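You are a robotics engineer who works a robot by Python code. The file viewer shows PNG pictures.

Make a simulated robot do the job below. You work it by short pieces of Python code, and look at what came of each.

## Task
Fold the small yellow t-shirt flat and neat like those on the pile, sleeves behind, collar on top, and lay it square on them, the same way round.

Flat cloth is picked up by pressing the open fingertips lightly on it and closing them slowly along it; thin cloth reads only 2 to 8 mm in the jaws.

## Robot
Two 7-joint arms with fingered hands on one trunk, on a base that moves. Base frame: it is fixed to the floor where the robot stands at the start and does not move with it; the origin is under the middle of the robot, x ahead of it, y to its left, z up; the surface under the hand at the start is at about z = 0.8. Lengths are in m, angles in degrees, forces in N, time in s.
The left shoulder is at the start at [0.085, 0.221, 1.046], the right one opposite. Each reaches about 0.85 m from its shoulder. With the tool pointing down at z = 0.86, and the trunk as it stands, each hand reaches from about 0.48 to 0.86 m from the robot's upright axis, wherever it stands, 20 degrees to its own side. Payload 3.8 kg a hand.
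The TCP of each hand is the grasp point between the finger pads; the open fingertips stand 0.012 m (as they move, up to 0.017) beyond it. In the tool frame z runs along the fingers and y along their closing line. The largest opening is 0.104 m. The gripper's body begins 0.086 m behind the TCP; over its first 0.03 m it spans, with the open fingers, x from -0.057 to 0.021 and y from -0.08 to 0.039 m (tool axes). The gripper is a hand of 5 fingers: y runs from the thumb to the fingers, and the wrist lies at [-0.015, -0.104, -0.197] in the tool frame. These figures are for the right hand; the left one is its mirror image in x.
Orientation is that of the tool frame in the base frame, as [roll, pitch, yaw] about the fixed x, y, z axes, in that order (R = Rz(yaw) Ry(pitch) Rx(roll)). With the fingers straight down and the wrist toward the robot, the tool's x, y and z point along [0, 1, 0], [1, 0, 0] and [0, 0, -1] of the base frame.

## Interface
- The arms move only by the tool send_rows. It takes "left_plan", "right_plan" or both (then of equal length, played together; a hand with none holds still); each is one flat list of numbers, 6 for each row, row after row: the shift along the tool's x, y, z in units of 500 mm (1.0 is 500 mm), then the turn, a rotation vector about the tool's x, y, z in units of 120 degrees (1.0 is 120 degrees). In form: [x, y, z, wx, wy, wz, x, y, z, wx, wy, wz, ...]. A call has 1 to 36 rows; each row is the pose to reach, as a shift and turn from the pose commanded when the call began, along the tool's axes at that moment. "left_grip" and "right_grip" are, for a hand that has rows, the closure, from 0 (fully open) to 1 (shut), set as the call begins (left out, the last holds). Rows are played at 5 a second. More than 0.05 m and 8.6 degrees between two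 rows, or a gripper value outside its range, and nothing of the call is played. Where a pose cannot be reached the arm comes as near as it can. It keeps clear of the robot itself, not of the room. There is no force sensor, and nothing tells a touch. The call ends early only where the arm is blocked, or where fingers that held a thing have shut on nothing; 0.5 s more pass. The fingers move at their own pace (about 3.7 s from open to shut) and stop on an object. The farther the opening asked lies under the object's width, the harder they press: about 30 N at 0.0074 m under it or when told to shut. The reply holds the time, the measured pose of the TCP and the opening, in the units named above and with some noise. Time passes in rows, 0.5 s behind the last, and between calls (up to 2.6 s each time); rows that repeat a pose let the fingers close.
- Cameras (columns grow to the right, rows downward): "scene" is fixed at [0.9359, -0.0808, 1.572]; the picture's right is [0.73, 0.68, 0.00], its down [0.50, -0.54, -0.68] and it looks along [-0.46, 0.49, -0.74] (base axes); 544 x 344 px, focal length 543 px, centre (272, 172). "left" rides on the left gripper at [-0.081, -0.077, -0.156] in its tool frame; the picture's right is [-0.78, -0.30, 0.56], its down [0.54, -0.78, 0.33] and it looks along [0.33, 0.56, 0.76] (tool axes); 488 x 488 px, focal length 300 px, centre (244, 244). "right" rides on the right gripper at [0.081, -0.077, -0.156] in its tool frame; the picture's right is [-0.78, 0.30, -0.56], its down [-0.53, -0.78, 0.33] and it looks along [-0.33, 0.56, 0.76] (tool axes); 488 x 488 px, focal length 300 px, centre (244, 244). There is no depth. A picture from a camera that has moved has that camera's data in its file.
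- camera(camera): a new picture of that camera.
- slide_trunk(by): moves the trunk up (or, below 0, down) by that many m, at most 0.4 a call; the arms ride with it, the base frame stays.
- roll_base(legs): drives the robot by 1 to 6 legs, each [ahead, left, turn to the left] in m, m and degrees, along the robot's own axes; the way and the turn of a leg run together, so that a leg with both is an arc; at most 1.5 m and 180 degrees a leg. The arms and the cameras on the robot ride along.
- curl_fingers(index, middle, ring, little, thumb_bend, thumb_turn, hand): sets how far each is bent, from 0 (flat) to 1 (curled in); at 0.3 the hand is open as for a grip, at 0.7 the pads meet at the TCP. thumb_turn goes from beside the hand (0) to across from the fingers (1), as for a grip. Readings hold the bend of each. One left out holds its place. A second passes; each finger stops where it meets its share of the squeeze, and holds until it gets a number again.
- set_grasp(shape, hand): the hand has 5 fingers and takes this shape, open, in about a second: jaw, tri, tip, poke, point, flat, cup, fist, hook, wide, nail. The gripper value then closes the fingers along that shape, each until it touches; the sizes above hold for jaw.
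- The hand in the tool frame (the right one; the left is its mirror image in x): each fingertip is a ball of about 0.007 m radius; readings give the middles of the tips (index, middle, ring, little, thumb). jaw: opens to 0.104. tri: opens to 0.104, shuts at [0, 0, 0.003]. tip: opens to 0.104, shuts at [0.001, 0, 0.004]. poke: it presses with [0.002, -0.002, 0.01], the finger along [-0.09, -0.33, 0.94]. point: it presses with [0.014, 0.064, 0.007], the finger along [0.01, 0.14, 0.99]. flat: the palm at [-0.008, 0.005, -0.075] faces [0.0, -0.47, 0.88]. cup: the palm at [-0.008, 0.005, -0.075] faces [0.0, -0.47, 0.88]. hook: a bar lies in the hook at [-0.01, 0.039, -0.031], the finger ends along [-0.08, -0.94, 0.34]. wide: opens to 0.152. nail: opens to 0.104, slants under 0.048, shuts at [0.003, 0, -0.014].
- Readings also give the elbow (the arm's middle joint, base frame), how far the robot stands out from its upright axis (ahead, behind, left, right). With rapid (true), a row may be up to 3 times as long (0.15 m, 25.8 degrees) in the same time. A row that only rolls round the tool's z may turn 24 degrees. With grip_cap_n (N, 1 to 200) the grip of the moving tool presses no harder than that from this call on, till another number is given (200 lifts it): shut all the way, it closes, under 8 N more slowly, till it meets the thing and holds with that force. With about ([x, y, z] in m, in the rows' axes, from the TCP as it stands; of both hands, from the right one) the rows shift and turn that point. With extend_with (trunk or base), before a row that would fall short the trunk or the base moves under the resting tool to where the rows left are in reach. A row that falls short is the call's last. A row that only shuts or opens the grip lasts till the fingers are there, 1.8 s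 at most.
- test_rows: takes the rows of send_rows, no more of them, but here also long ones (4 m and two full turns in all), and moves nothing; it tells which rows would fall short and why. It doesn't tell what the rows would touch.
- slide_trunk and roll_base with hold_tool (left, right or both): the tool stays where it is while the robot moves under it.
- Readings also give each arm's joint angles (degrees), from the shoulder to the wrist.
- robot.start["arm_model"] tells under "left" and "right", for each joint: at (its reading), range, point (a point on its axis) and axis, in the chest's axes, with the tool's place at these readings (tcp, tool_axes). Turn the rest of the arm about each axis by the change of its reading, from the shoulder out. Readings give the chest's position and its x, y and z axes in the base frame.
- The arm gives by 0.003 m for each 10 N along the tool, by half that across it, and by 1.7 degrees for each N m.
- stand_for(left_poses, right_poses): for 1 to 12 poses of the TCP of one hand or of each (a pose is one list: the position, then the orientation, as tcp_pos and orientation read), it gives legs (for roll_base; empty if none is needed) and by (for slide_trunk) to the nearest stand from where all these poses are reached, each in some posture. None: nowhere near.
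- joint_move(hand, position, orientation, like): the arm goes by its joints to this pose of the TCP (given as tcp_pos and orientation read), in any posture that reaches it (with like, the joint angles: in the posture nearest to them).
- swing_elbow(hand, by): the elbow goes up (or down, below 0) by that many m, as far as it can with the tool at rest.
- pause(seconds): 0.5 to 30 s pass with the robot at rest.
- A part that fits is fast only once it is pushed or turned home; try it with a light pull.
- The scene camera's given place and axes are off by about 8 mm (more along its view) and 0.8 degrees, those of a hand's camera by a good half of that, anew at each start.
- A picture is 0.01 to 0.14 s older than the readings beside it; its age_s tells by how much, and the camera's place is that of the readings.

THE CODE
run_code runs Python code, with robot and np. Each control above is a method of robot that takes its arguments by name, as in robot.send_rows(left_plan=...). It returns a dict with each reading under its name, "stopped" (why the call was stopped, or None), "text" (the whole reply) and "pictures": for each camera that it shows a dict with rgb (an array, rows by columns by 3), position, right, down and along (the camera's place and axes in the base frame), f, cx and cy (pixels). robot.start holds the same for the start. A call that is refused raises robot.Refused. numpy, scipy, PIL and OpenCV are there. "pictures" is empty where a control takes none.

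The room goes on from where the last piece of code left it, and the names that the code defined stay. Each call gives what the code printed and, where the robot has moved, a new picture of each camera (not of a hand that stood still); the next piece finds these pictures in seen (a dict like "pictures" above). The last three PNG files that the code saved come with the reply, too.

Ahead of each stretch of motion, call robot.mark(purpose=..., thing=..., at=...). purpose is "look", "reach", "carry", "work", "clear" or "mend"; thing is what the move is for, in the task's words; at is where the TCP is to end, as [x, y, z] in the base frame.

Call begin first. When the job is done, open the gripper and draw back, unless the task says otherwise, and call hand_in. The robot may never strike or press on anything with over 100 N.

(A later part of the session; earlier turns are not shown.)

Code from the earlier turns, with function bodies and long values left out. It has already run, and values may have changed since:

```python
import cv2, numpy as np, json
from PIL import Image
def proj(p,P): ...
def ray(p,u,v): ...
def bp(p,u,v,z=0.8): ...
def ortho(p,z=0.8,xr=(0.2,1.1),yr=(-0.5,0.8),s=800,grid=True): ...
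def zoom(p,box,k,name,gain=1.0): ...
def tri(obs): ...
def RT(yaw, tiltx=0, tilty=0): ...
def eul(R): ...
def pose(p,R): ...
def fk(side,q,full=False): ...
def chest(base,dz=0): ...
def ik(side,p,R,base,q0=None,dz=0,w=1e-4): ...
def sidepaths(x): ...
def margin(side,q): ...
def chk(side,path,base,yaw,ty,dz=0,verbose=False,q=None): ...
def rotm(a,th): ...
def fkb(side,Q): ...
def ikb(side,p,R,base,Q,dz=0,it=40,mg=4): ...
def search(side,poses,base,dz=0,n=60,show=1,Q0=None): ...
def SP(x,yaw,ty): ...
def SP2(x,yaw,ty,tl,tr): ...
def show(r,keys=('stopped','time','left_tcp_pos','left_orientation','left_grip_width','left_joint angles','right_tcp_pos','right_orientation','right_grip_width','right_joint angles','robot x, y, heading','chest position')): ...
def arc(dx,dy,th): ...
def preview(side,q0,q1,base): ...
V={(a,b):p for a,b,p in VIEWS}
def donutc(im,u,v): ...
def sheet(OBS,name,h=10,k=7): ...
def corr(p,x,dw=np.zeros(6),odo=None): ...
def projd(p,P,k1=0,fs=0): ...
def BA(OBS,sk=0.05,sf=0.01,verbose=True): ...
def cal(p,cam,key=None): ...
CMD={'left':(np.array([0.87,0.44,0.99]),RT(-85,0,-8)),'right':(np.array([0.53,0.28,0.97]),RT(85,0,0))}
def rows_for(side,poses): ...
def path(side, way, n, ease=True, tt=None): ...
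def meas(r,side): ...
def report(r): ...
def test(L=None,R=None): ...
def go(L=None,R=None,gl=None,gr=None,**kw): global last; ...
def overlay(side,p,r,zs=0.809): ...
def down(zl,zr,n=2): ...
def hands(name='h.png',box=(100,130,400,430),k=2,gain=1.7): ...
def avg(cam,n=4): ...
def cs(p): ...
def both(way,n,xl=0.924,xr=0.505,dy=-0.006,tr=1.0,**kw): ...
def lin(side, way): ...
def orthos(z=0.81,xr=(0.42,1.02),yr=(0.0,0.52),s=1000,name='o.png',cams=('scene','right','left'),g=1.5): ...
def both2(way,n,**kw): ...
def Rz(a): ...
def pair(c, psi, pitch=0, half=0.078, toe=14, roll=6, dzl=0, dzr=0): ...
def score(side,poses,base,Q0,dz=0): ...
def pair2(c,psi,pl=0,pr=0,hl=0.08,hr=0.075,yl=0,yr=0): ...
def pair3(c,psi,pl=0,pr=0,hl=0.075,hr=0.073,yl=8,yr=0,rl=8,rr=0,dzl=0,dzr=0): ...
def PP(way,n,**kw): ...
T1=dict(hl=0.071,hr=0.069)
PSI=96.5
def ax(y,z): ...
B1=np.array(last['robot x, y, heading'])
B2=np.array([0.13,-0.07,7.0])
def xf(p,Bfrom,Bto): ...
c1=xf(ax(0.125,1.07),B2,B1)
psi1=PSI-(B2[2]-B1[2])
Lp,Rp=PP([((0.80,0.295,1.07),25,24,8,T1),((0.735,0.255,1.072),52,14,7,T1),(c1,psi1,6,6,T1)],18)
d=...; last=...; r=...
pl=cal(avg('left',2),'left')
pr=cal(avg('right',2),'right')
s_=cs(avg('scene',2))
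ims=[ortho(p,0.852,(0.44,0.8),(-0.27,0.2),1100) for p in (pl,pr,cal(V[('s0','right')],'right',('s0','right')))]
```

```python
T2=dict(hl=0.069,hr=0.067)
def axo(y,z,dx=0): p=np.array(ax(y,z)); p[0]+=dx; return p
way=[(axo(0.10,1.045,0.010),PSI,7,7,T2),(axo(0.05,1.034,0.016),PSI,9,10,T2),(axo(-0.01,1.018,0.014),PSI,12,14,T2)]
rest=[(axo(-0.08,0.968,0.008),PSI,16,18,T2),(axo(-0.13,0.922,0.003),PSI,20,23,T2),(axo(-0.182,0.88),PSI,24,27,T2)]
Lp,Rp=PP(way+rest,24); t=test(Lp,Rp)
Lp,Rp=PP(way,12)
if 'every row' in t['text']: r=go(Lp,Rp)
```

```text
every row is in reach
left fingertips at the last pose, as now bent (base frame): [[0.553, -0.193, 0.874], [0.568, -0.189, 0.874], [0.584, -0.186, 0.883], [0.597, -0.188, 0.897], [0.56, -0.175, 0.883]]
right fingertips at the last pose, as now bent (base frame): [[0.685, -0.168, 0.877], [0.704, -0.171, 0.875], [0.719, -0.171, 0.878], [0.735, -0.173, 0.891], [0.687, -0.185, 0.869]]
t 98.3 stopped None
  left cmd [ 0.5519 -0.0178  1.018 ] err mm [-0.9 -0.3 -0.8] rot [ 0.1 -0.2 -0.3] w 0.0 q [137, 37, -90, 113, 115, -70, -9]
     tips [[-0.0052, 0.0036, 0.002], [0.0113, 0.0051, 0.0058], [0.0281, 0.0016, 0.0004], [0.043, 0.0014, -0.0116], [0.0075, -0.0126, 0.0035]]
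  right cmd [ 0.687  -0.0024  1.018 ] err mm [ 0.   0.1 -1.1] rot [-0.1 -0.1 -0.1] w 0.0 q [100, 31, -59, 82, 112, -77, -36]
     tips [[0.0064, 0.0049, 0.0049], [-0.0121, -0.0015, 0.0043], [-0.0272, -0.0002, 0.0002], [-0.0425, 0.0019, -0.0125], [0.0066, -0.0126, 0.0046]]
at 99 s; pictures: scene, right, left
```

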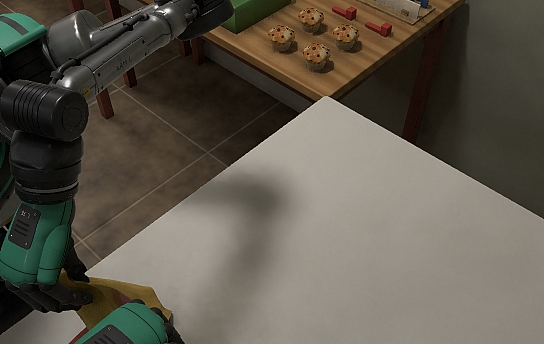

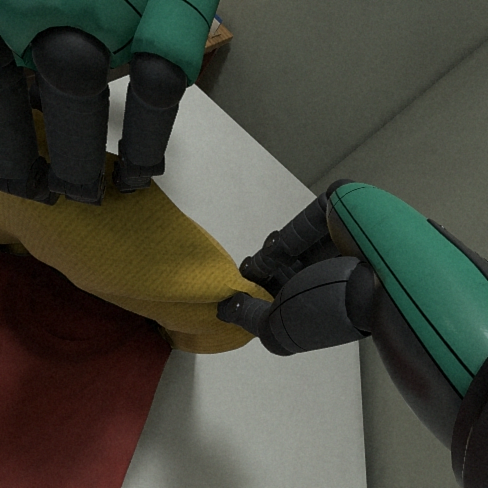

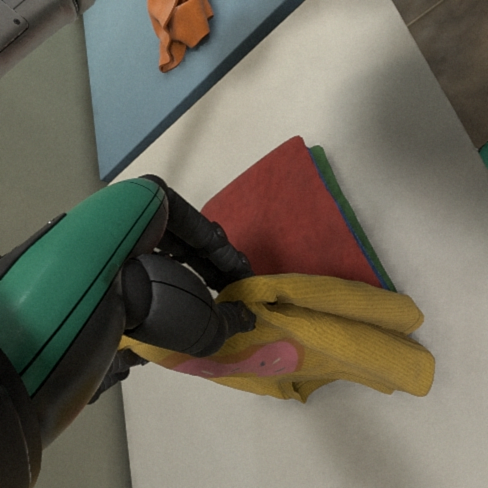

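```python
pl=cal(avg('left',2),'left'); pr=cal(avg('right',4),'right')
zoom(pl,(150,200,450,430),4,'z1.png',1.7); zoom(pr,(0,170,300,400),4,'z2.png',2.6)
for nm,p,(u,v) in [('hemR',pr,(172,349)),('edgeR',pr,(215,353)),('hemL',pl,(423,318)),('shL',pl,(430,394)),('collar',pl,(303,403))]:
    print(nm,[bp(p,u,v,z).round(3).tolist() for z in (0.81,0.83,0.85,0.87)])
```

```text
hemR [[0.722, 0.045, 0.81], [0.716, 0.034, 0.83], [0.709, 0.024, 0.85], [0.703, 0.014, 0.87]]
edgeR [[0.777, 0.071, 0.81], [0.768, 0.06, 0.83], [0.758, 0.048, 0.85], [0.749, 0.036, 0.87]]
hemL [[0.493, 0.027, 0.81], [0.49, 0.026, 0.83], [0.487, 0.025, 0.85], [0.483, 0.024, 0.87]]
shL [[0.513, 0.098, 0.81], [0.509, 0.093, 0.83], [0.505, 0.087, 0.85], [0.5, 0.082, 0.87]]
collar [[0.658, 0.096, 0.81], [0.645, 0.091, 0.83], [0.633, 0.086, 0.85], [0.621, 0.081, 0.87]]
at 99 s; pictures: z1.png, z2.png
```

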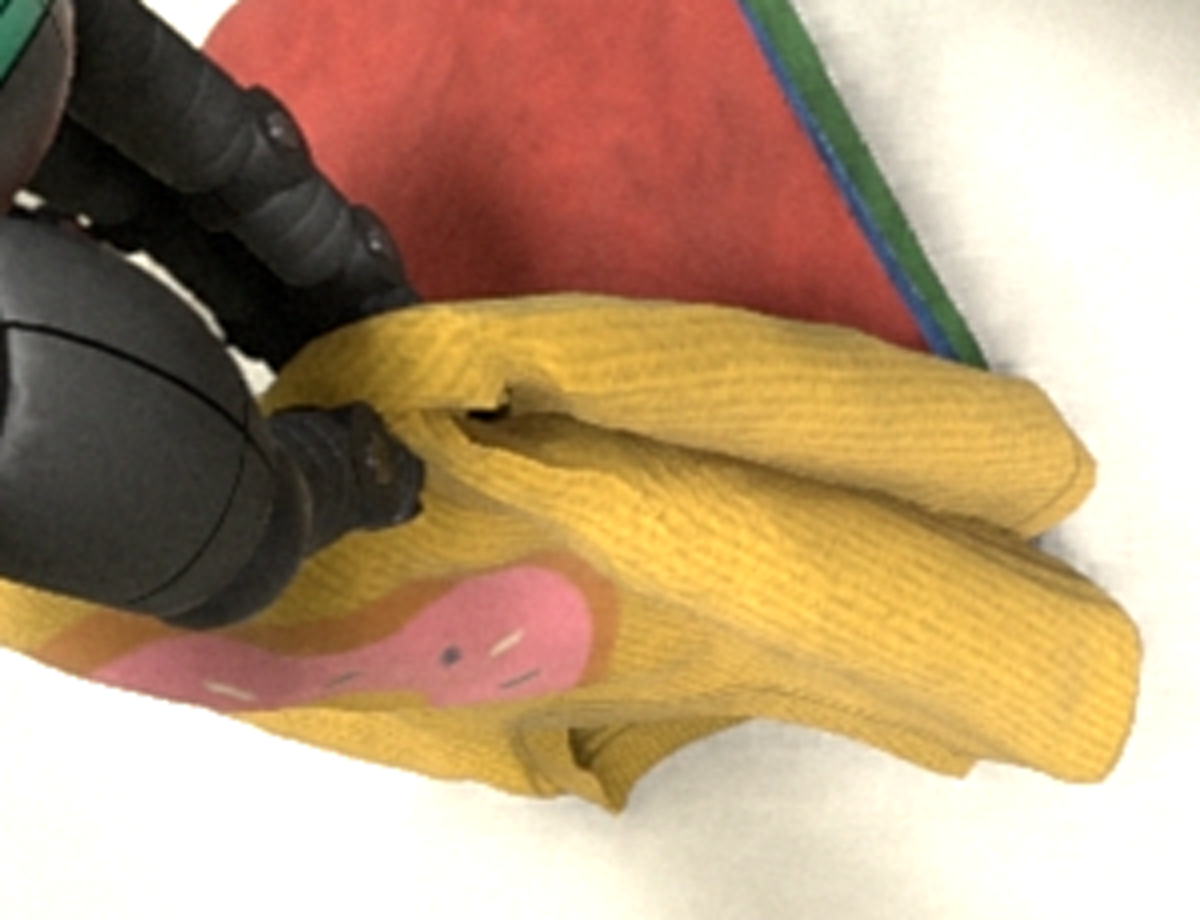

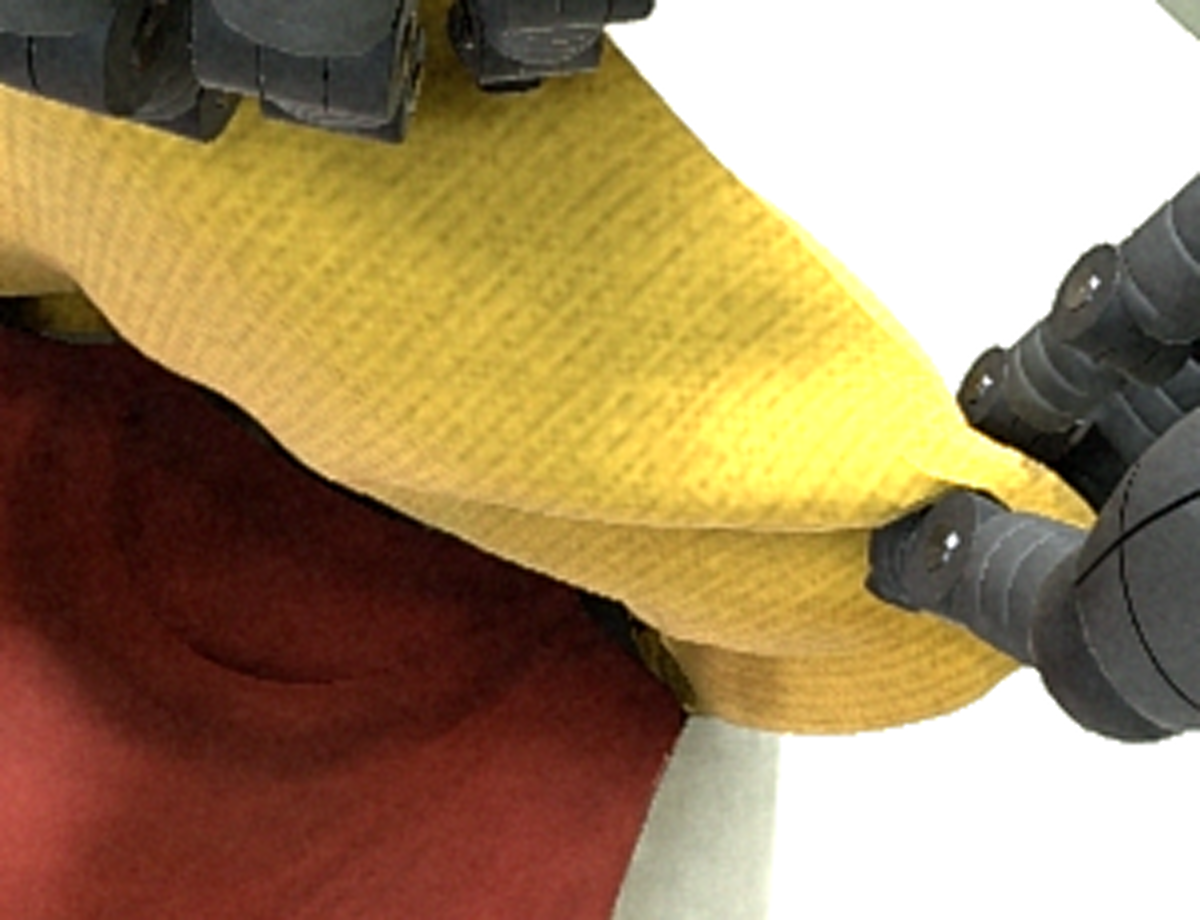

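```python
rest=[(axo(-0.075,0.972,0.008),PSI,16,18,T2),(axo(-0.128,0.924,0.004),PSI,20,23,T2),(axo(-0.175,0.884,0.001),PSI,24,27,T2)]
Lp,Rp=PP(rest,14)
r=go(Lp,Rp)
def pileview(z=0.868,name='pile.png',cams=('left','right','scene')):
    ims=[]
    for c in cams:
        p=avg(c,2); p=cs(p) if c=='scene' else cal(p,c); im=np.clip(ortho(p,z,(0.44,0.8),(-0.27,0.1),1400)*1.5,0,255).astype(np.uint8)
        q=np.array([(0.705,0.027),(0.728,-0.193),(0.533,-0.215),(0.505,0.008)]); cv2.polylines(im,[np.c_[(0.1-q[:,1])*1400,(0.8-q[:,0])*1400].astype(np.int32)],True,(255,0,255),1); ims.append(im)
    Image.fromarray(np.hstack(ims)).save(name)
pileview()
```

```text
t 102.7 stopped None
  left cmd [ 0.5577 -0.1828  0.884 ] err mm [-1.5  0.4 -0.3] rot [-0.1 -0.1 -0.3] w 0.0 q [130, -2, -101, 93, 102, -65, 6]
     tips [[-0.0052, 0.0036, 0.002], [0.0113, 0.0051, 0.0058], [0.0281, 0.0016, 0.0004], [0.043, 0.0014, -0.0116], [0.0075, -0.0126, 0.0035]]
  right cmd [ 0.6928 -0.1674  0.884 ] err mm [-0.1  1.5  1.6] rot [ 0.1 -0.3  0. ] w 0.0 q [71, 57, -48, 89, 130, -73, -69]
     tips [[0.0069, 0.006, 0.005], [-0.0118, -0.0005, 0.0054], [-0.0272, -0.0002, 0.0002], [-0.0425, 0.0019, -0.0125], [0.0072, -0.0134, 0.0036]]
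at 103 s; pictures: scene, right, left, pile.png
```

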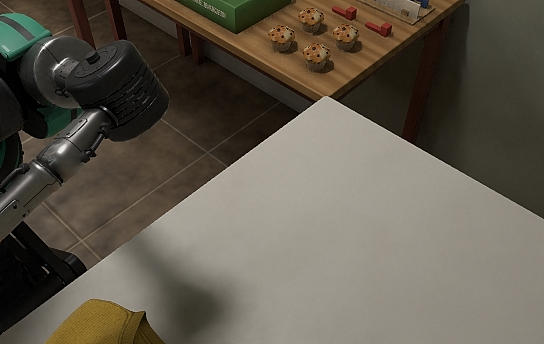

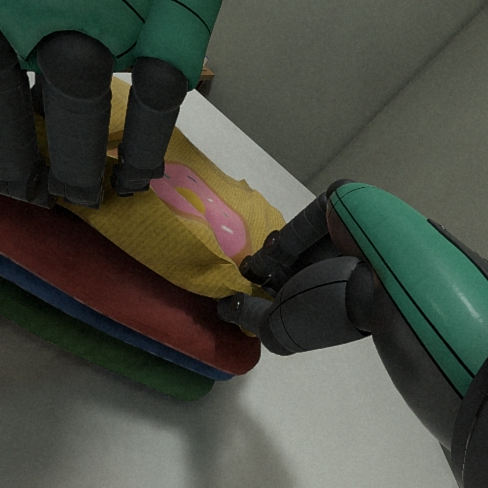

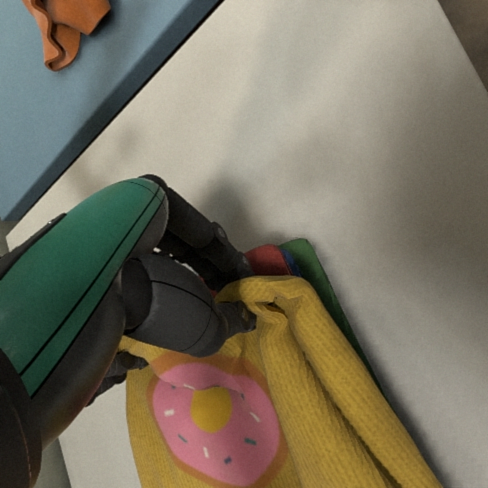

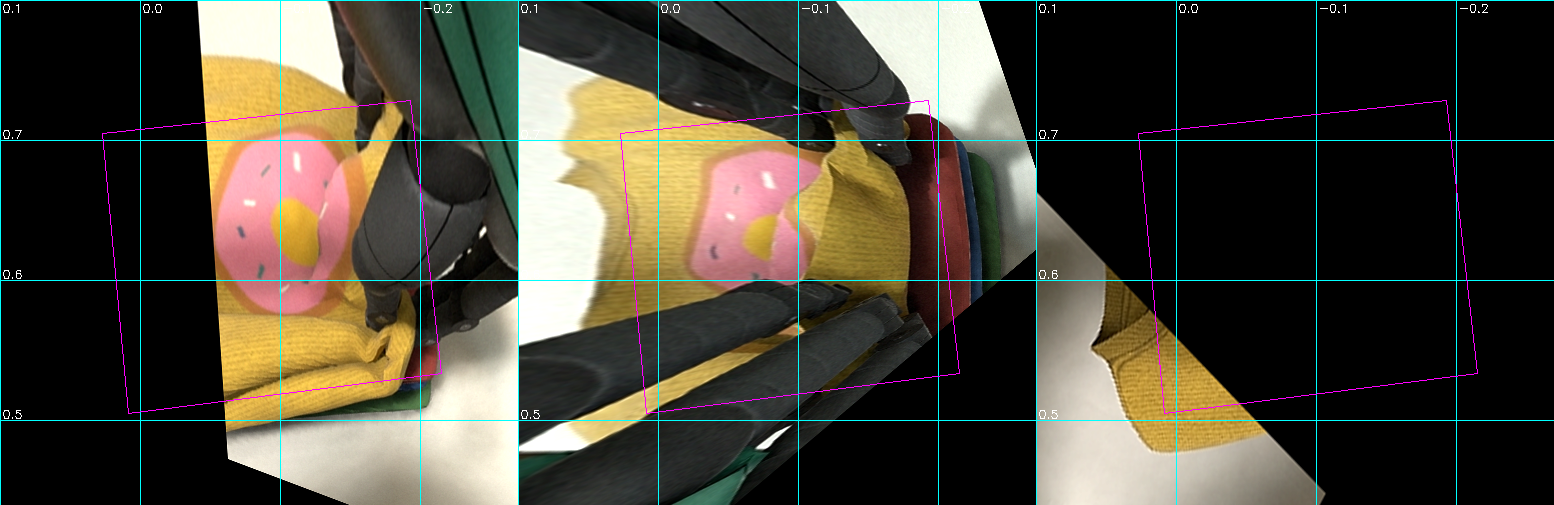

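```python
pl=cal(avg('left',2),'left'); pr=cal(avg('right',4),'right'); s_=cs(avg('scene',2))
zoom(pl,(100,220,460,488),3.4,'z1.png',1.6); zoom(pr,(0,60,320,410),3.2,'z2.png',2.3); zoom(s_,(30,280,190,344),7,'z3.png',1.9)
print('donut',tri([(pl,211,409),(pr,194,198)]))
```

```text
donut (array([ 0.6279, -0.1126,  0.8818]), [array([-7. ,  7.6]), array([-8.9,  3. ])])
at 103 s; pictures: z1.png, z2.png, z3.png
```

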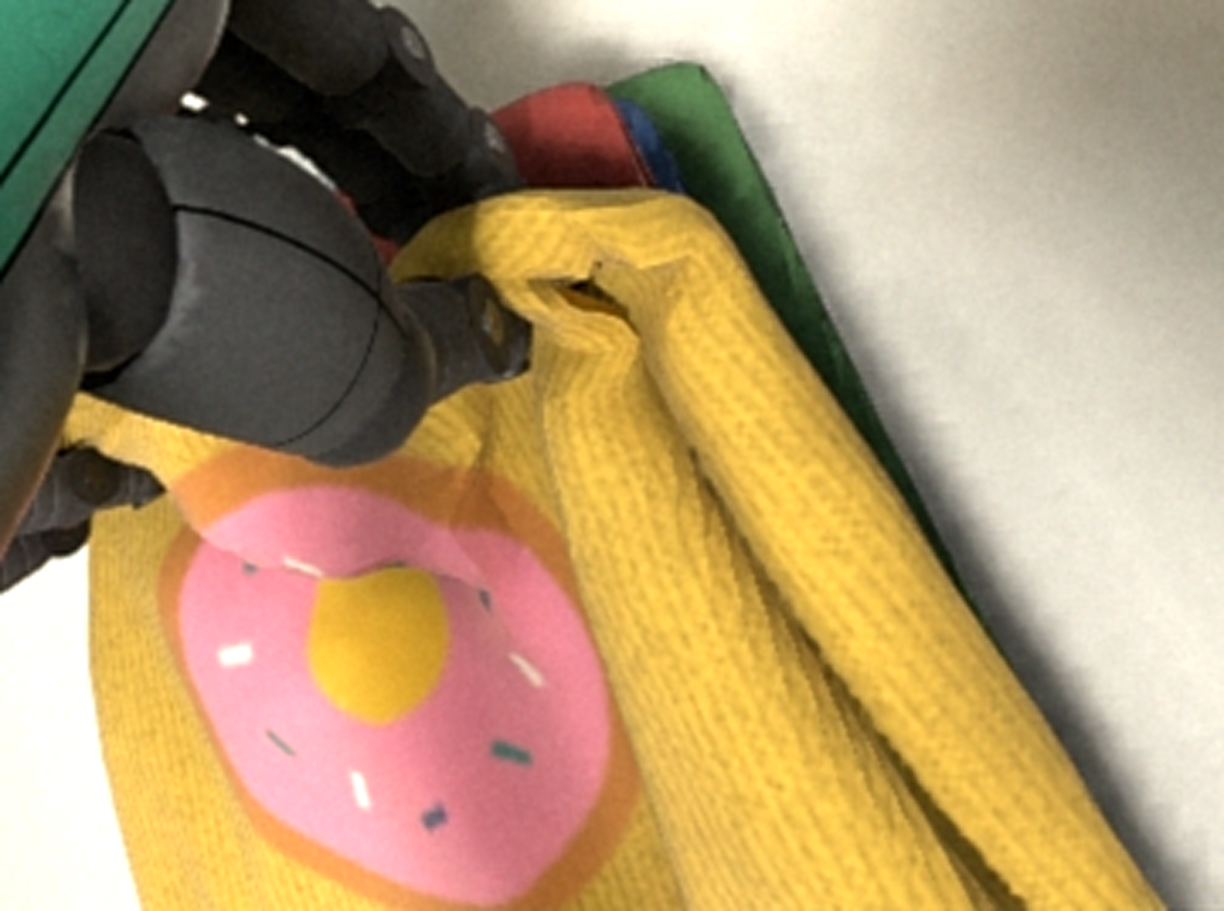

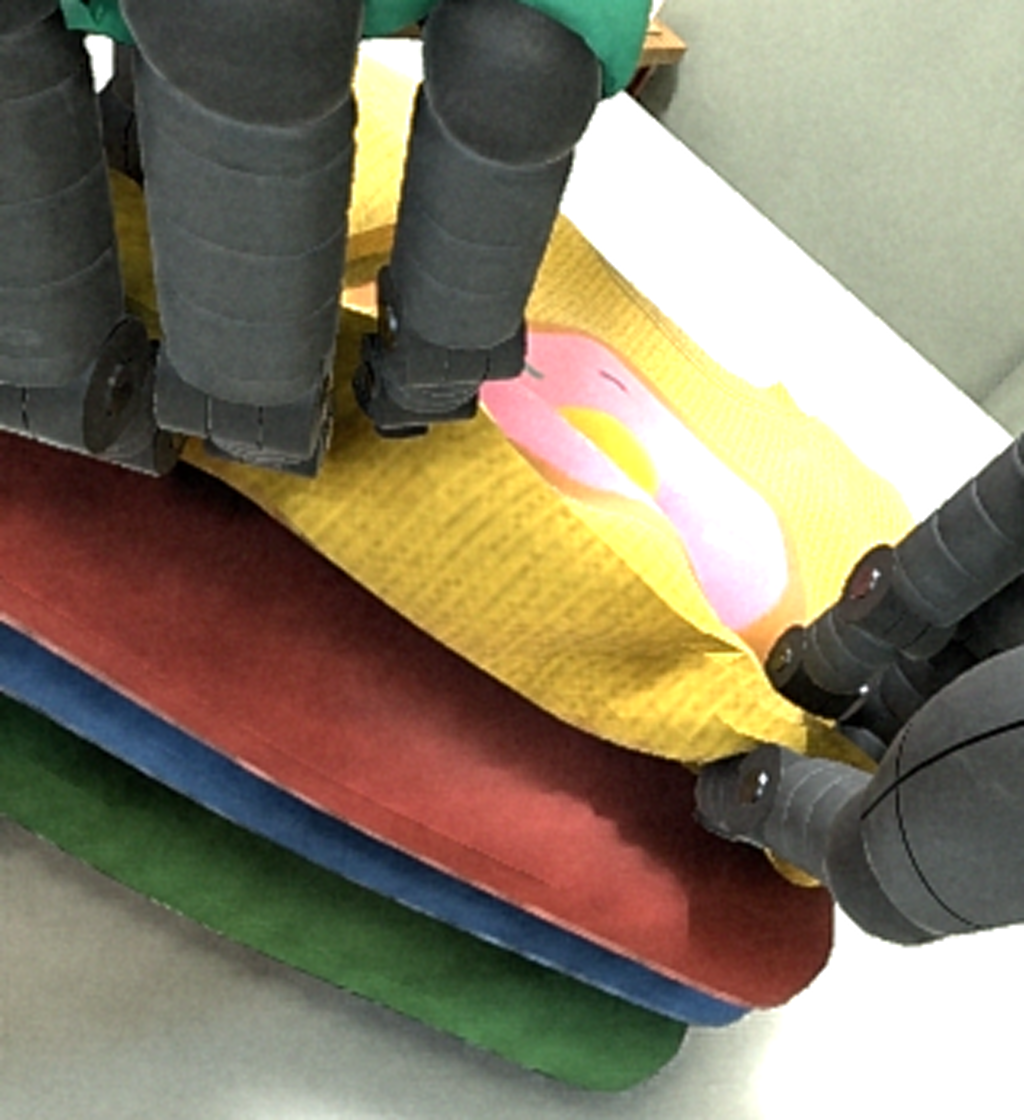

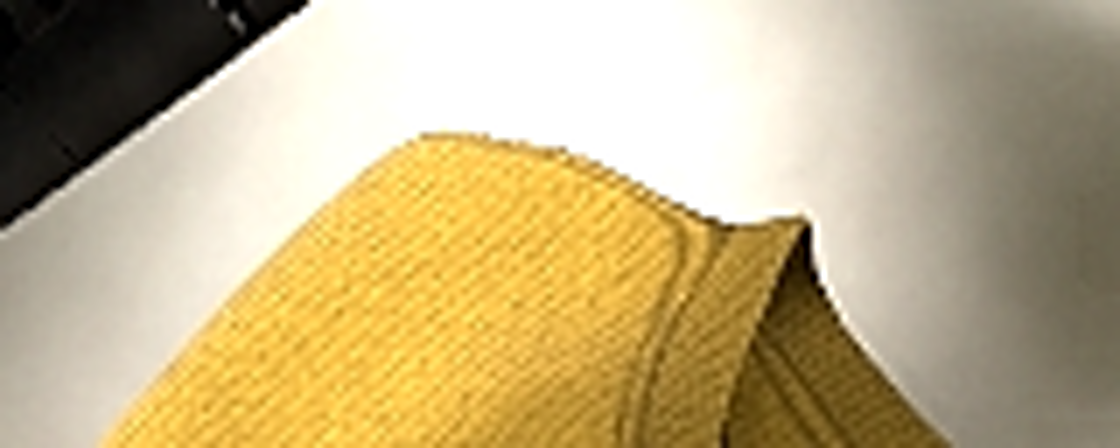

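```python
T3=dict(hl=0.069,hr=0.067,dzr=0.002)
W=[pair3(axo(-0.190,0.884,0.001),PSI,32,36,**T3),pair3(axo(-0.192,0.886,0.001),PSI,33,37,**T3),pair3(axo(-0.200,0.896,0.001),PSI,32,36,**T3),pair3(axo(-0.222,0.93,0.001),PSI,22,26,**T3)]
Lp=lin('left',[(4,*W[0][0]),(3,*W[1][0]),(3,*W[2][0]),(4,*W[3][0])]); Rp=lin('right',[(4,*W[0][1]),(3,*W[1][1]),(3,*W[2][1]),(4,*W[3][1])])
t=test(Lp,Rp)
if 'every row' in t['text']:
    r=go(Lp[:4],Rp[:4]); pileview(0.88)
```

```text
every row is in reach
left fingertips at the last pose, as now bent (base frame): [[0.558, -0.233, 0.924], [0.574, -0.23, 0.924], [0.589, -0.226, 0.933], [0.602, -0.228, 0.947], [0.565, -0.215, 0.932]]
right fingertips at the last pose, as now bent (base frame): [[0.69, -0.207, 0.93], [0.71, -0.21, 0.927], [0.725, -0.211, 0.93], [0.74, -0.213, 0.943], [0.692, -0.225, 0.923]]
t 104.0 stopped None
  left cmd [ 0.5594 -0.1978  0.884 ] err mm [-1.6  0.2 -0.8] rot [-0.3 -0.2 -0.5] w 0.0 q [124, -11, -96, 82, 98, -77, 3]
     tips [[-0.0052, 0.0036, 0.002], [0.0113, 0.0051, 0.0058], [0.0281, 0.0016, 0.0004], [0.043, 0.0014, -0.0116], [0.006, -0.0128, 0.0029]]
  right cmd [ 0.6945 -0.1824  0.886 ] err mm [ 0.   1.1 -0.1] rot [ 0.1  0.1 -0. ] w 0.0 q [65, 57, -45, 85, 139, -74, -77]
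     tips [[0.0069, 0.006, 0.005], [-0.0129, -0.0004, 0.0049], [-0.0272, -0.0002, 0.0002], [-0.0425, 0.0019, -0.0125], [0.0068, -0.012, 0.0021]]
at 104 s; pictures: scene, right, left, pile.png
```

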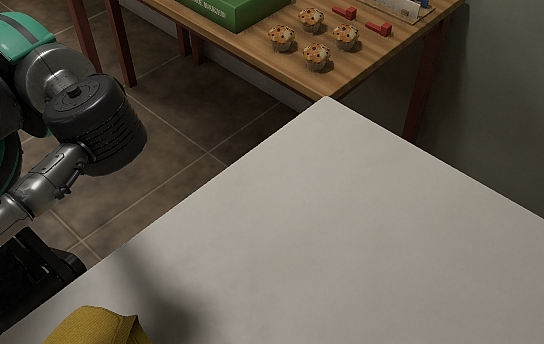

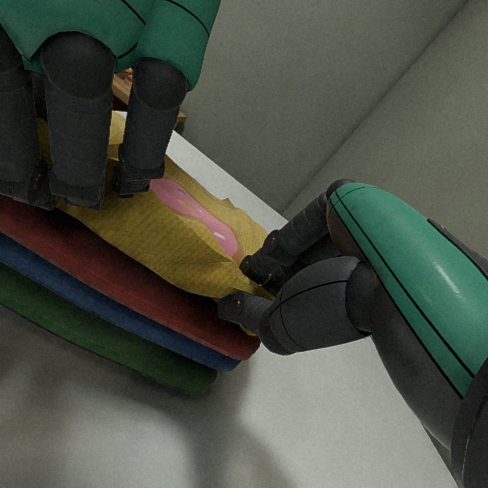

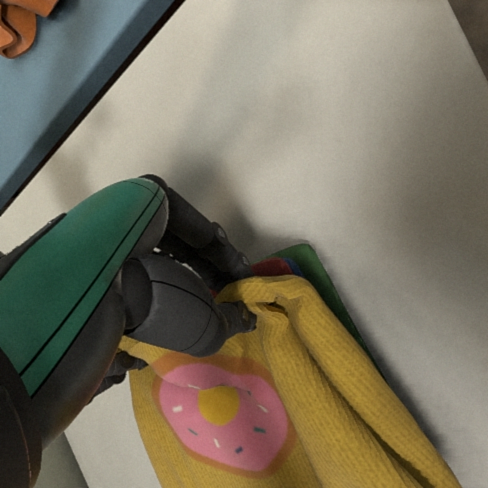

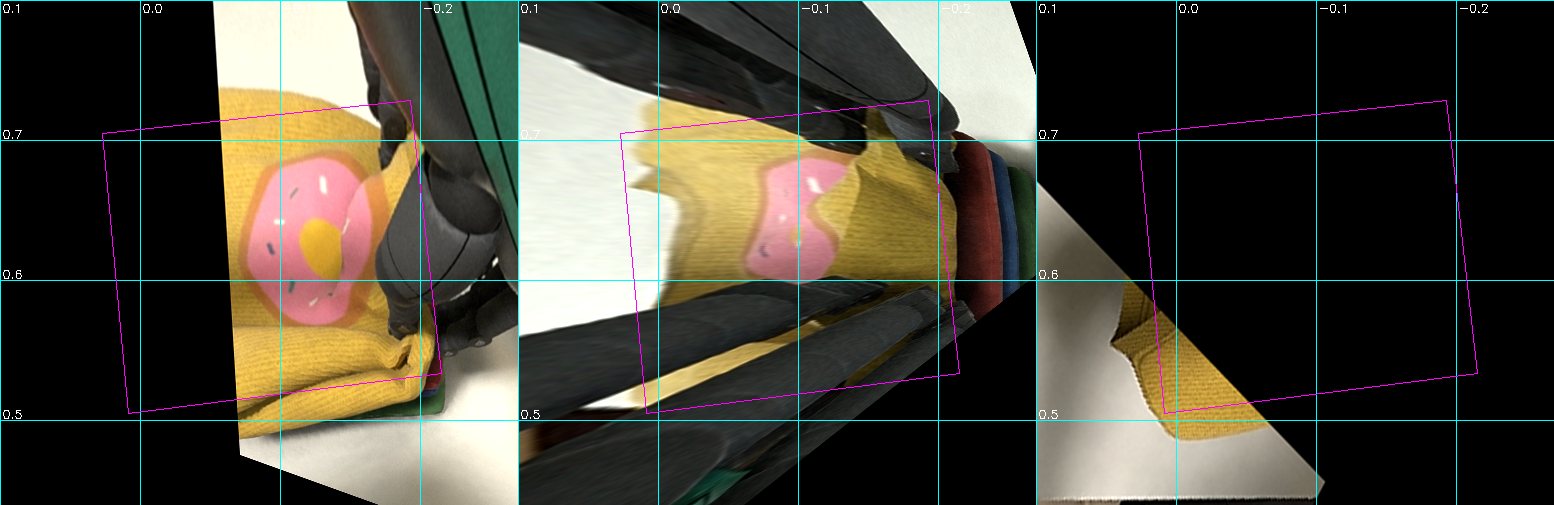

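```python
robot.mark(purpose='clear',thing='let go of the folded yellow t-shirt on the pile',at=[0.631,-0.222,0.93])
r=go(Lp[4:],Rp[4:],0.45,0.45); pileview(0.88)
```

```text
t 106.5 stopped None
  left cmd [ 0.563  -0.2298  0.93  ] err mm [-1.5  0.1 -0.4] rot [ 0.1 -0.  -0.2] w 0.0574 q [124, -10, -89, 81, 97, -76, 4]
     tips [[-0.0066, 0.036, 0.0041], [0.0114, 0.0364, 0.0037], [0.0269, 0.0362, 0.0008], [0.0417, 0.0378, -0.0121], [0.0002, -0.037, 0.0037]]
  right cmd [ 0.6981 -0.2144  0.932 ] err mm [ 0.1  1.2 -0.6] rot [ 0.1  0.  -0.2] w 0.0568 q [75, 60, -45, 86, 132, -81, -66]
     tips [[0.0056, 0.0363, 0.0034], [-0.011, 0.0358, 0.0044], [-0.0273, 0.0354, -0.0001], [-0.0435, 0.0379, -0.0116], [-0.0001, -0.0365, 0.0033]]
at 107 s; pictures: scene, right, left, pile.png
```

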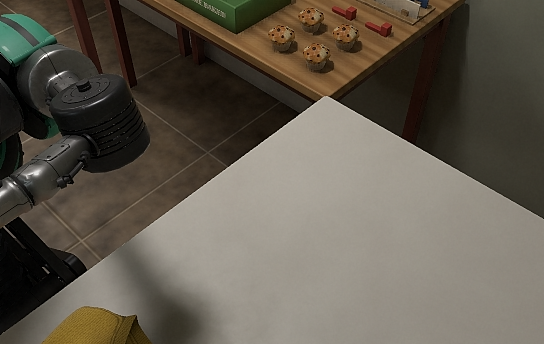

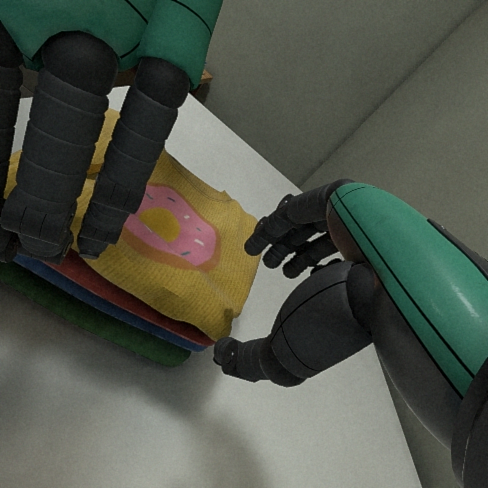

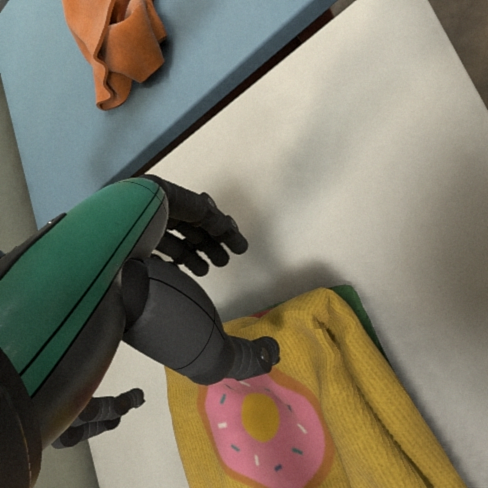

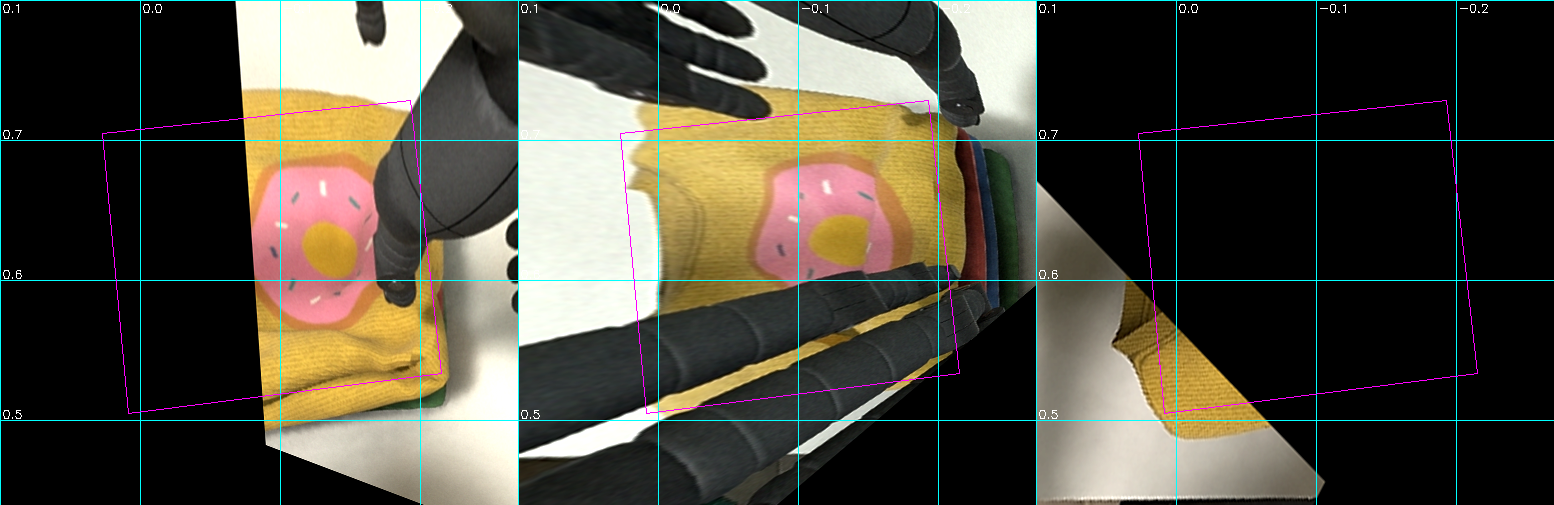

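```python
def campose(side,p,R):
    sg=1 if side=='right' else -1
    return dict(position=np.array(p)+R@[sg*0.081,-0.077,-0.156],right=R@[-0.78,sg*0.30,-sg*0.56],down=R@[-sg*0.535,-0.78,0.33],along=R@[-sg*0.33,0.56,0.76],f=300.5,cx=244,cy=244)
Q4=np.array([(0.72,0.04,0.87),(0.74,-0.2,0.87),(0.52,-0.22,0.87),(0.49,0.02,0.87)])
for p,R in [((0.52,0.05,1.08),RT(-75,0,0)),((0.52,-0.02,1.08),RT(-75,10,0)),((0.55,0.0,1.08),RT(-60,0,0)),((0.55,0.08,1.05),RT(-75,0,0))]:
    print('L',p,proj(campose('left',p,R),Q4)[0].round().tolist())
for p,R in [((0.70,-0.25,1.08),RT(90,0,0)),((0.72,-0.2,1.08),RT(90,-10,0)),((0.66,-0.28,1.05),RT(75,0,0)),((0.70,-0.22,1.08),RT(70,0,0))]:
    print('R',p,proj(campose('right',p,R),Q4)[0].round().tolist())
```

```text
L (0.52, 0.05, 1.08) [[211.0, 351.0], [198.0, 218.0], [305.0, 157.0], [366.0, 303.0]]
L (0.52, -0.02, 1.08) [[215.0, 375.0], [185.0, 227.0], [298.0, 162.0], [375.0, 332.0]]
L (0.55, 0.0, 1.08) [[225.0, 351.0], [237.0, 203.0], [373.0, 165.0], [406.0, 360.0]]
L (0.55, 0.08, 1.05) [[213.0, 324.0], [199.0, 191.0], [311.0, 121.0], [380.0, 264.0]]
R (0.7, -0.25, 1.08) [[235.0, 179.0], [188.0, 311.0], [-2.0, 229.0], [103.0, 91.0]]
R (0.72, -0.2, 1.08) [[236.0, 164.0], [171.0, 313.0], [-34.0, 228.0], [88.0, 63.0]]
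R (0.66, -0.28, 1.05) [[230.0, 140.0], [223.0, 280.0], [22.0, 240.0], [74.0, 66.0]]
R (0.7, -0.22, 1.08) [[181.0, 160.0], [176.0, 320.0], [-70.0, 316.0], [-11.0, 99.0]]
at 107 s; pictures: none, as the robot has not moved
```

```python
robot.mark(purpose='clear',thing='hands clear of the pile',at=[0.54,0.05,1.08])
Lp=path('left',[((0.55,-0.18,1.0),RT(-73,14,-3)),((0.54,0.05,1.08),RT(-62,0,0))],14); Rp=path('right',[((0.695,-0.245,1.0),RT(94,14,0)),((0.68,-0.28,1.07),RT(90,0,0))],14)
t=test(Lp,Rp)
if 'every row' in t['text']:
    r=go(Lp,Rp,0.0,0.0); pileview(0.88)
    pl=cal(avg('left',3),'left'); pr=cal(avg('right',3),'right')
    zoom(pl,(190,130,450,390),4,'z1.png',1.5); zoom(pr,(0,50,290,340),3.6,'z2.png',1.7)
```

```text
every row is in reach
left fingertips at the last pose, as now bent (base frame): [[0.551, 0.016, 1.076], [0.566, 0.023, 1.076], [0.58, 0.031, 1.079], [0.594, 0.036, 1.092], [0.522, 0.083, 1.077]]
right fingertips at the last pose, as now bent (base frame): [[0.674, -0.243, 1.065], [0.691, -0.243, 1.065], [0.707, -0.243, 1.069], [0.723, -0.241, 1.081], [0.68, -0.316, 1.066]]
t 109.8 stopped None
  left cmd [0.54 0.05 1.08] err mm [-0.2  0.2 -0.6] rot [ 0.1  0.3 -0.1] w 0.103 q [124, 52, -69, 113, 117, -80, 0]
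     tips [[-0.0061, 0.0562, 0.0041], [0.0116, 0.0593, 0.004], [0.0263, 0.0604, 0.0012], [0.0427, 0.0558, -0.0185], [-0.0002, -0.0595, 0.0012]]
  right cmd [ 0.68 -0.28  1.07] err mm [ 0.7  0.7 -0.4] rot [ 0.   0.  -0.1] w 0.1028 q [105, 57, -50, 82, 115, -106, -44]
     tips [[0.0062, 0.0565, 0.0028], [-0.0114, 0.059, 0.0049], [-0.0278, 0.0601, 0.0001], [-0.0426, 0.0538, -0.0188], [0.0009, -0.0591, 0.0013]]
at 110 s; pictures: scene, right, left, pile.png, z1.png, z2.png
```

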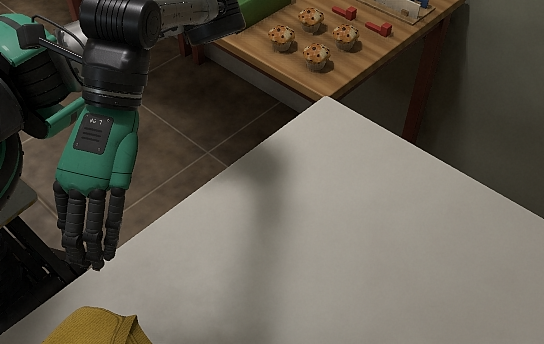

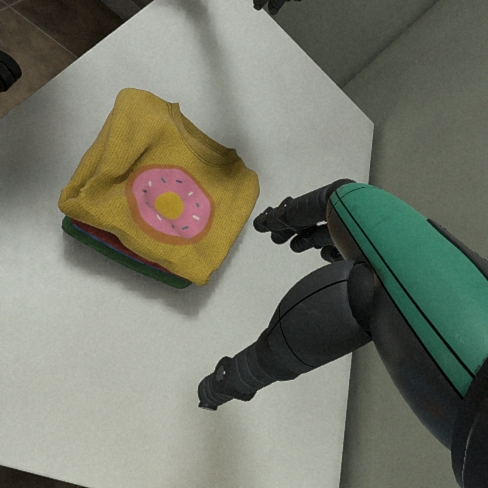

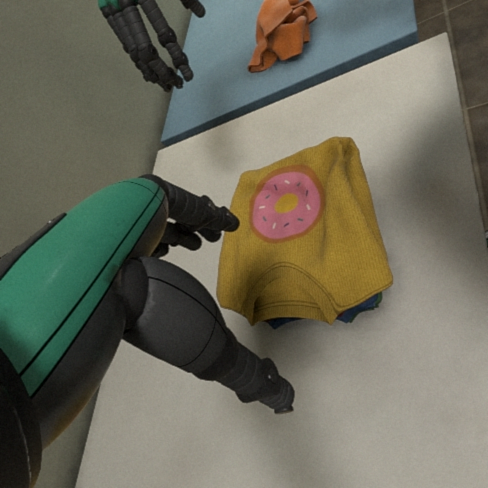

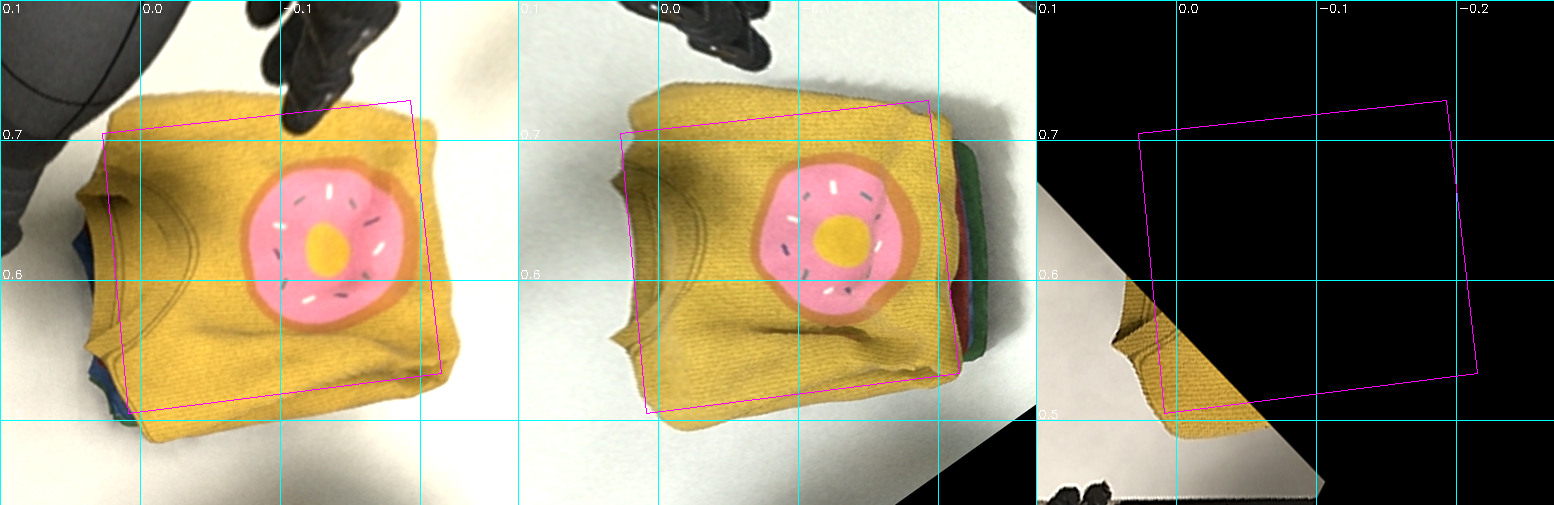

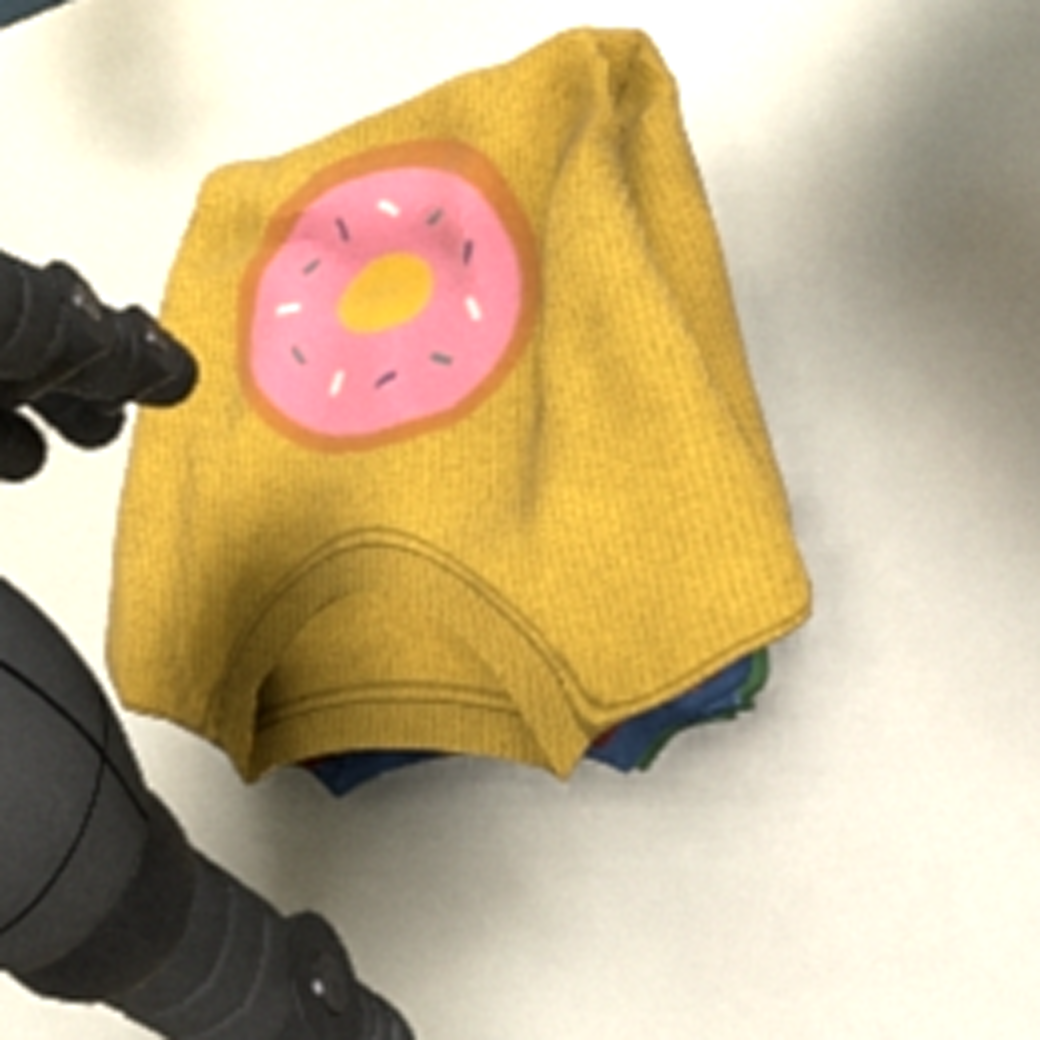

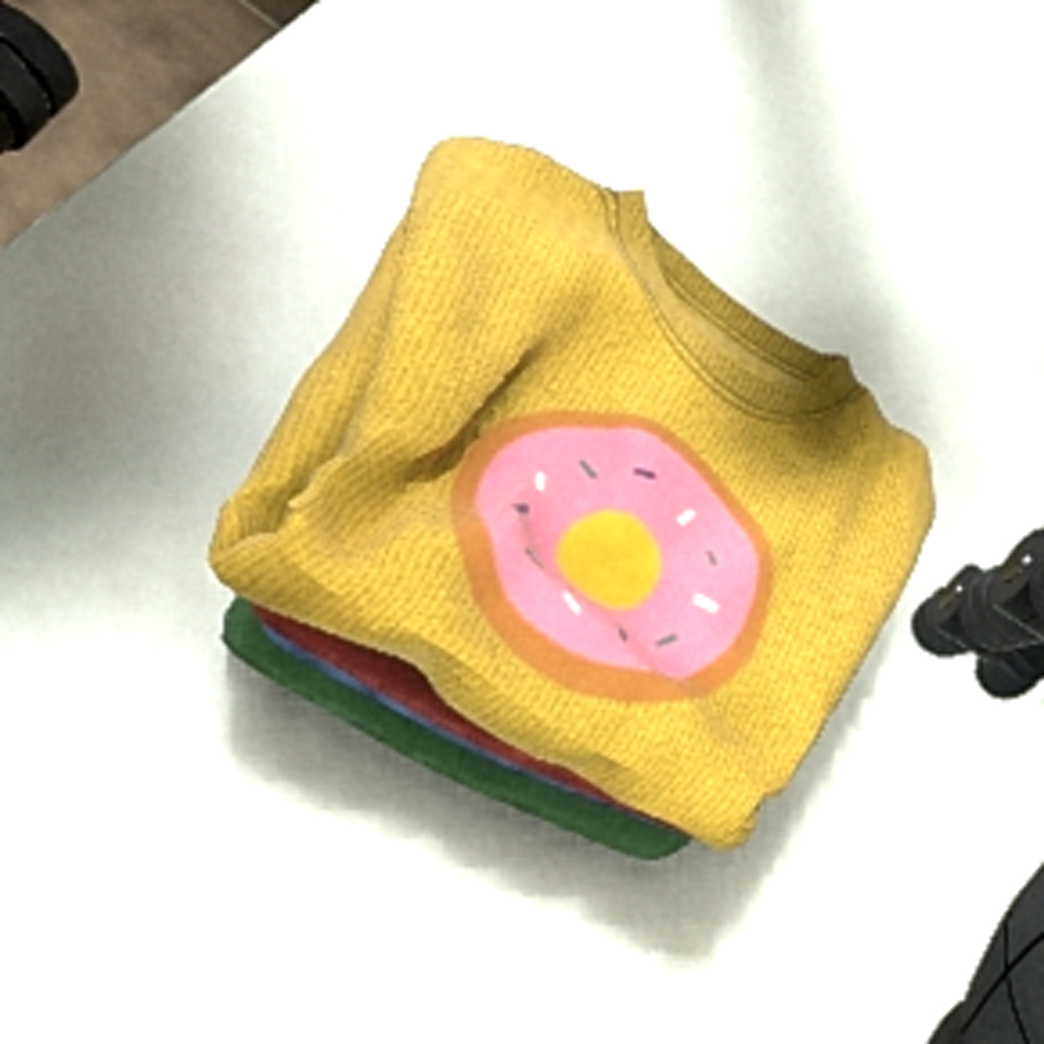

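```python
s_=cs(avg('scene',2))
def Lz(u,v): return (pl,190+(u+.5)/4-.5,130+(v+.5)/4-.5)
def Rz_(u,v): return (pr,(u+.5)/3.6-.5,50+(v+.5)/3.6-.5)
pairs=dict(donut=((385,293),(609,559)),tipN=((567,778),(643,191)),tipF=((250,783),(847,357)),
 w1=((388,208),(571,603)),w2=((473,308),(541,481)),w3=((337,383),(686,517)),w4=((288,308),(706,603)),p1=((386,379),(645,473)),g1=((441,358),(588,469)),g2=((298,355),(712,557)),g3=((311,267),(667,640)),
 neckN=((597,705),(612,193)),foldN=((640,35),(215,555)),foldF=((208,175),(735,845)),shN=((808,610),(445,140)),shF=((120,700),(925,455)))
for k,(a,b) in pairs.items(): print(k,*tri([Lz(*a),Rz_(*b)]))
print('tipN+scene',tri([Lz(567,778),Rz_(643,191),(s_,137,315)]))
```

```text
donut [ 0.625  -0.1335  0.8788] [array([-1.8,  0.6]), array([-2.2, -0.4])]
tipN [0.5561 0.0397 0.8738] [array([-2.3,  0.6]), array([-1.8, -0.5])]
tipF [0.6708 0.0456 0.8682] [array([-2. ,  0.4]), array([-1.6, -0.1])]
w1 [ 0.6211 -0.1636  0.8884] [array([-1.8,  0.7]), array([-2.4, -0.4])]
w2 [ 0.5903 -0.121   0.8776] [array([-2. ,  0.7]), array([-2.3, -0.5])]
w3 [ 0.6414 -0.0985  0.8806] [array([-1.8,  0.5]), array([-1.9, -0.3])]
w4 [ 0.6626 -0.1309  0.8864] [array([-1.8,  0.5]), array([-2.2, -0.3])]
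p1 [ 0.6194 -0.0952  0.8841] [array([-1.8,  0.6]), array([-2. , -0.4])]
g1 [ 0.6017 -0.1037  0.8769] [array([-1.8,  0.6]), array([-2. , -0.4])]
g2 [ 0.6568 -0.1106  0.8851] [array([-1.8,  0.5]), array([-2. , -0.2])]
g3 [ 0.6574 -0.1504  0.8809] [array([-1.8,  0.5]), array([-2.3, -0.3])]
neckN [0.5467 0.0194 0.8794] [array([-3.4,  0.9]), array([-2.7, -0.8])]
foldN [ 0.5289 -0.2125  0.8838] [array([-1.6,  1. ]), array([-2.5, -0.7])]
foldF [ 0.7131 -0.2071  0.8823] [array([-1.6,  0.4]), array([-2.2, -0.2])]
shN [ 0.4887 -0.0089  0.8732] [array([-2.8,  0.9]), array([-2.2, -1. ])]
shF [0.7254 0.0182 0.8767] [array([-0.8,  0.1]), array([-0.7, -0. ])]
tipN+scene (array([0.5551, 0.0429, 0.8747]), [array([-1.8,  3.3]), array([-1.2, -2.4]), array([-2. ,  3.4])])
at 110 s; pictures: none, as the robot has not moved
```

```python
RP=RT(102,0,5)
Rp=path('right',[((0.745,-0.15,0.99),RT(97,0,2)),((0.783,-0.06,0.90),RP),((0.778,-0.054,0.86),RP)],13)
sw=[(2,(0.760,-0.054,0.859),RP),(3,(0.736,-0.055,0.871),RP),(4,(0.707,-0.057,0.874),RP)]
save=CMD['right']; CMD['right']=Rp[-1]; Sw=lin('right',sw); CMD['right']=save
t=test(None,Rp+Sw)
if 'every row' in t['text']:
    robot.mark(purpose='reach',thing='far shoulder of the folded yellow t-shirt',at=[0.778,-0.054,0.86])
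    r=go(None,Rp,None,0.45)
    pl=cal(avg('left',2),'left'); pr=cal(avg('right',2),'right'); zoom(pr,(0,60,400,460),2.6,'z2.png',1.7)
```

```text
every row is in reach
right fingertips at the last pose, as now bent (base frame): [[0.689, -0.001, 0.872], [0.705, 0.004, 0.87], [0.722, 0.009, 0.872], [0.739, 0.006, 0.889], [0.718, -0.114, 0.871]]
t 112.9 stopped None
  left cmd [0.54 0.05 1.08] err mm [-0.2 -0.3 -0.8] rot [ 0.2  0.2 -0.2] w 0.103 q [124, 52, -70, 114, 117, -80, 0]
     tips [[-0.0061, 0.0562, 0.0041], [0.0116, 0.0593, 0.004], [0.0263, 0.0604, 0.0012], [0.0427, 0.0558, -0.0185], [-0.0002, -0.0595, 0.0012]]
  right cmd [ 0.778 -0.054  0.86 ] err mm [ 0.1  0.3 -1.3] rot [0.2 0.1 0. ] w 0.0571 q [95, 16, -61, 44, 101, -90, -66]
     tips [[0.006, 0.0348, 0.0048], [-0.0107, 0.0354, 0.0041], [-0.0268, 0.0372, 0.0], [-0.0429, 0.0381, -0.0122], [-0.0003, -0.0373, 0.0029]]
at 113 s; pictures: scene, right, z2.png
```

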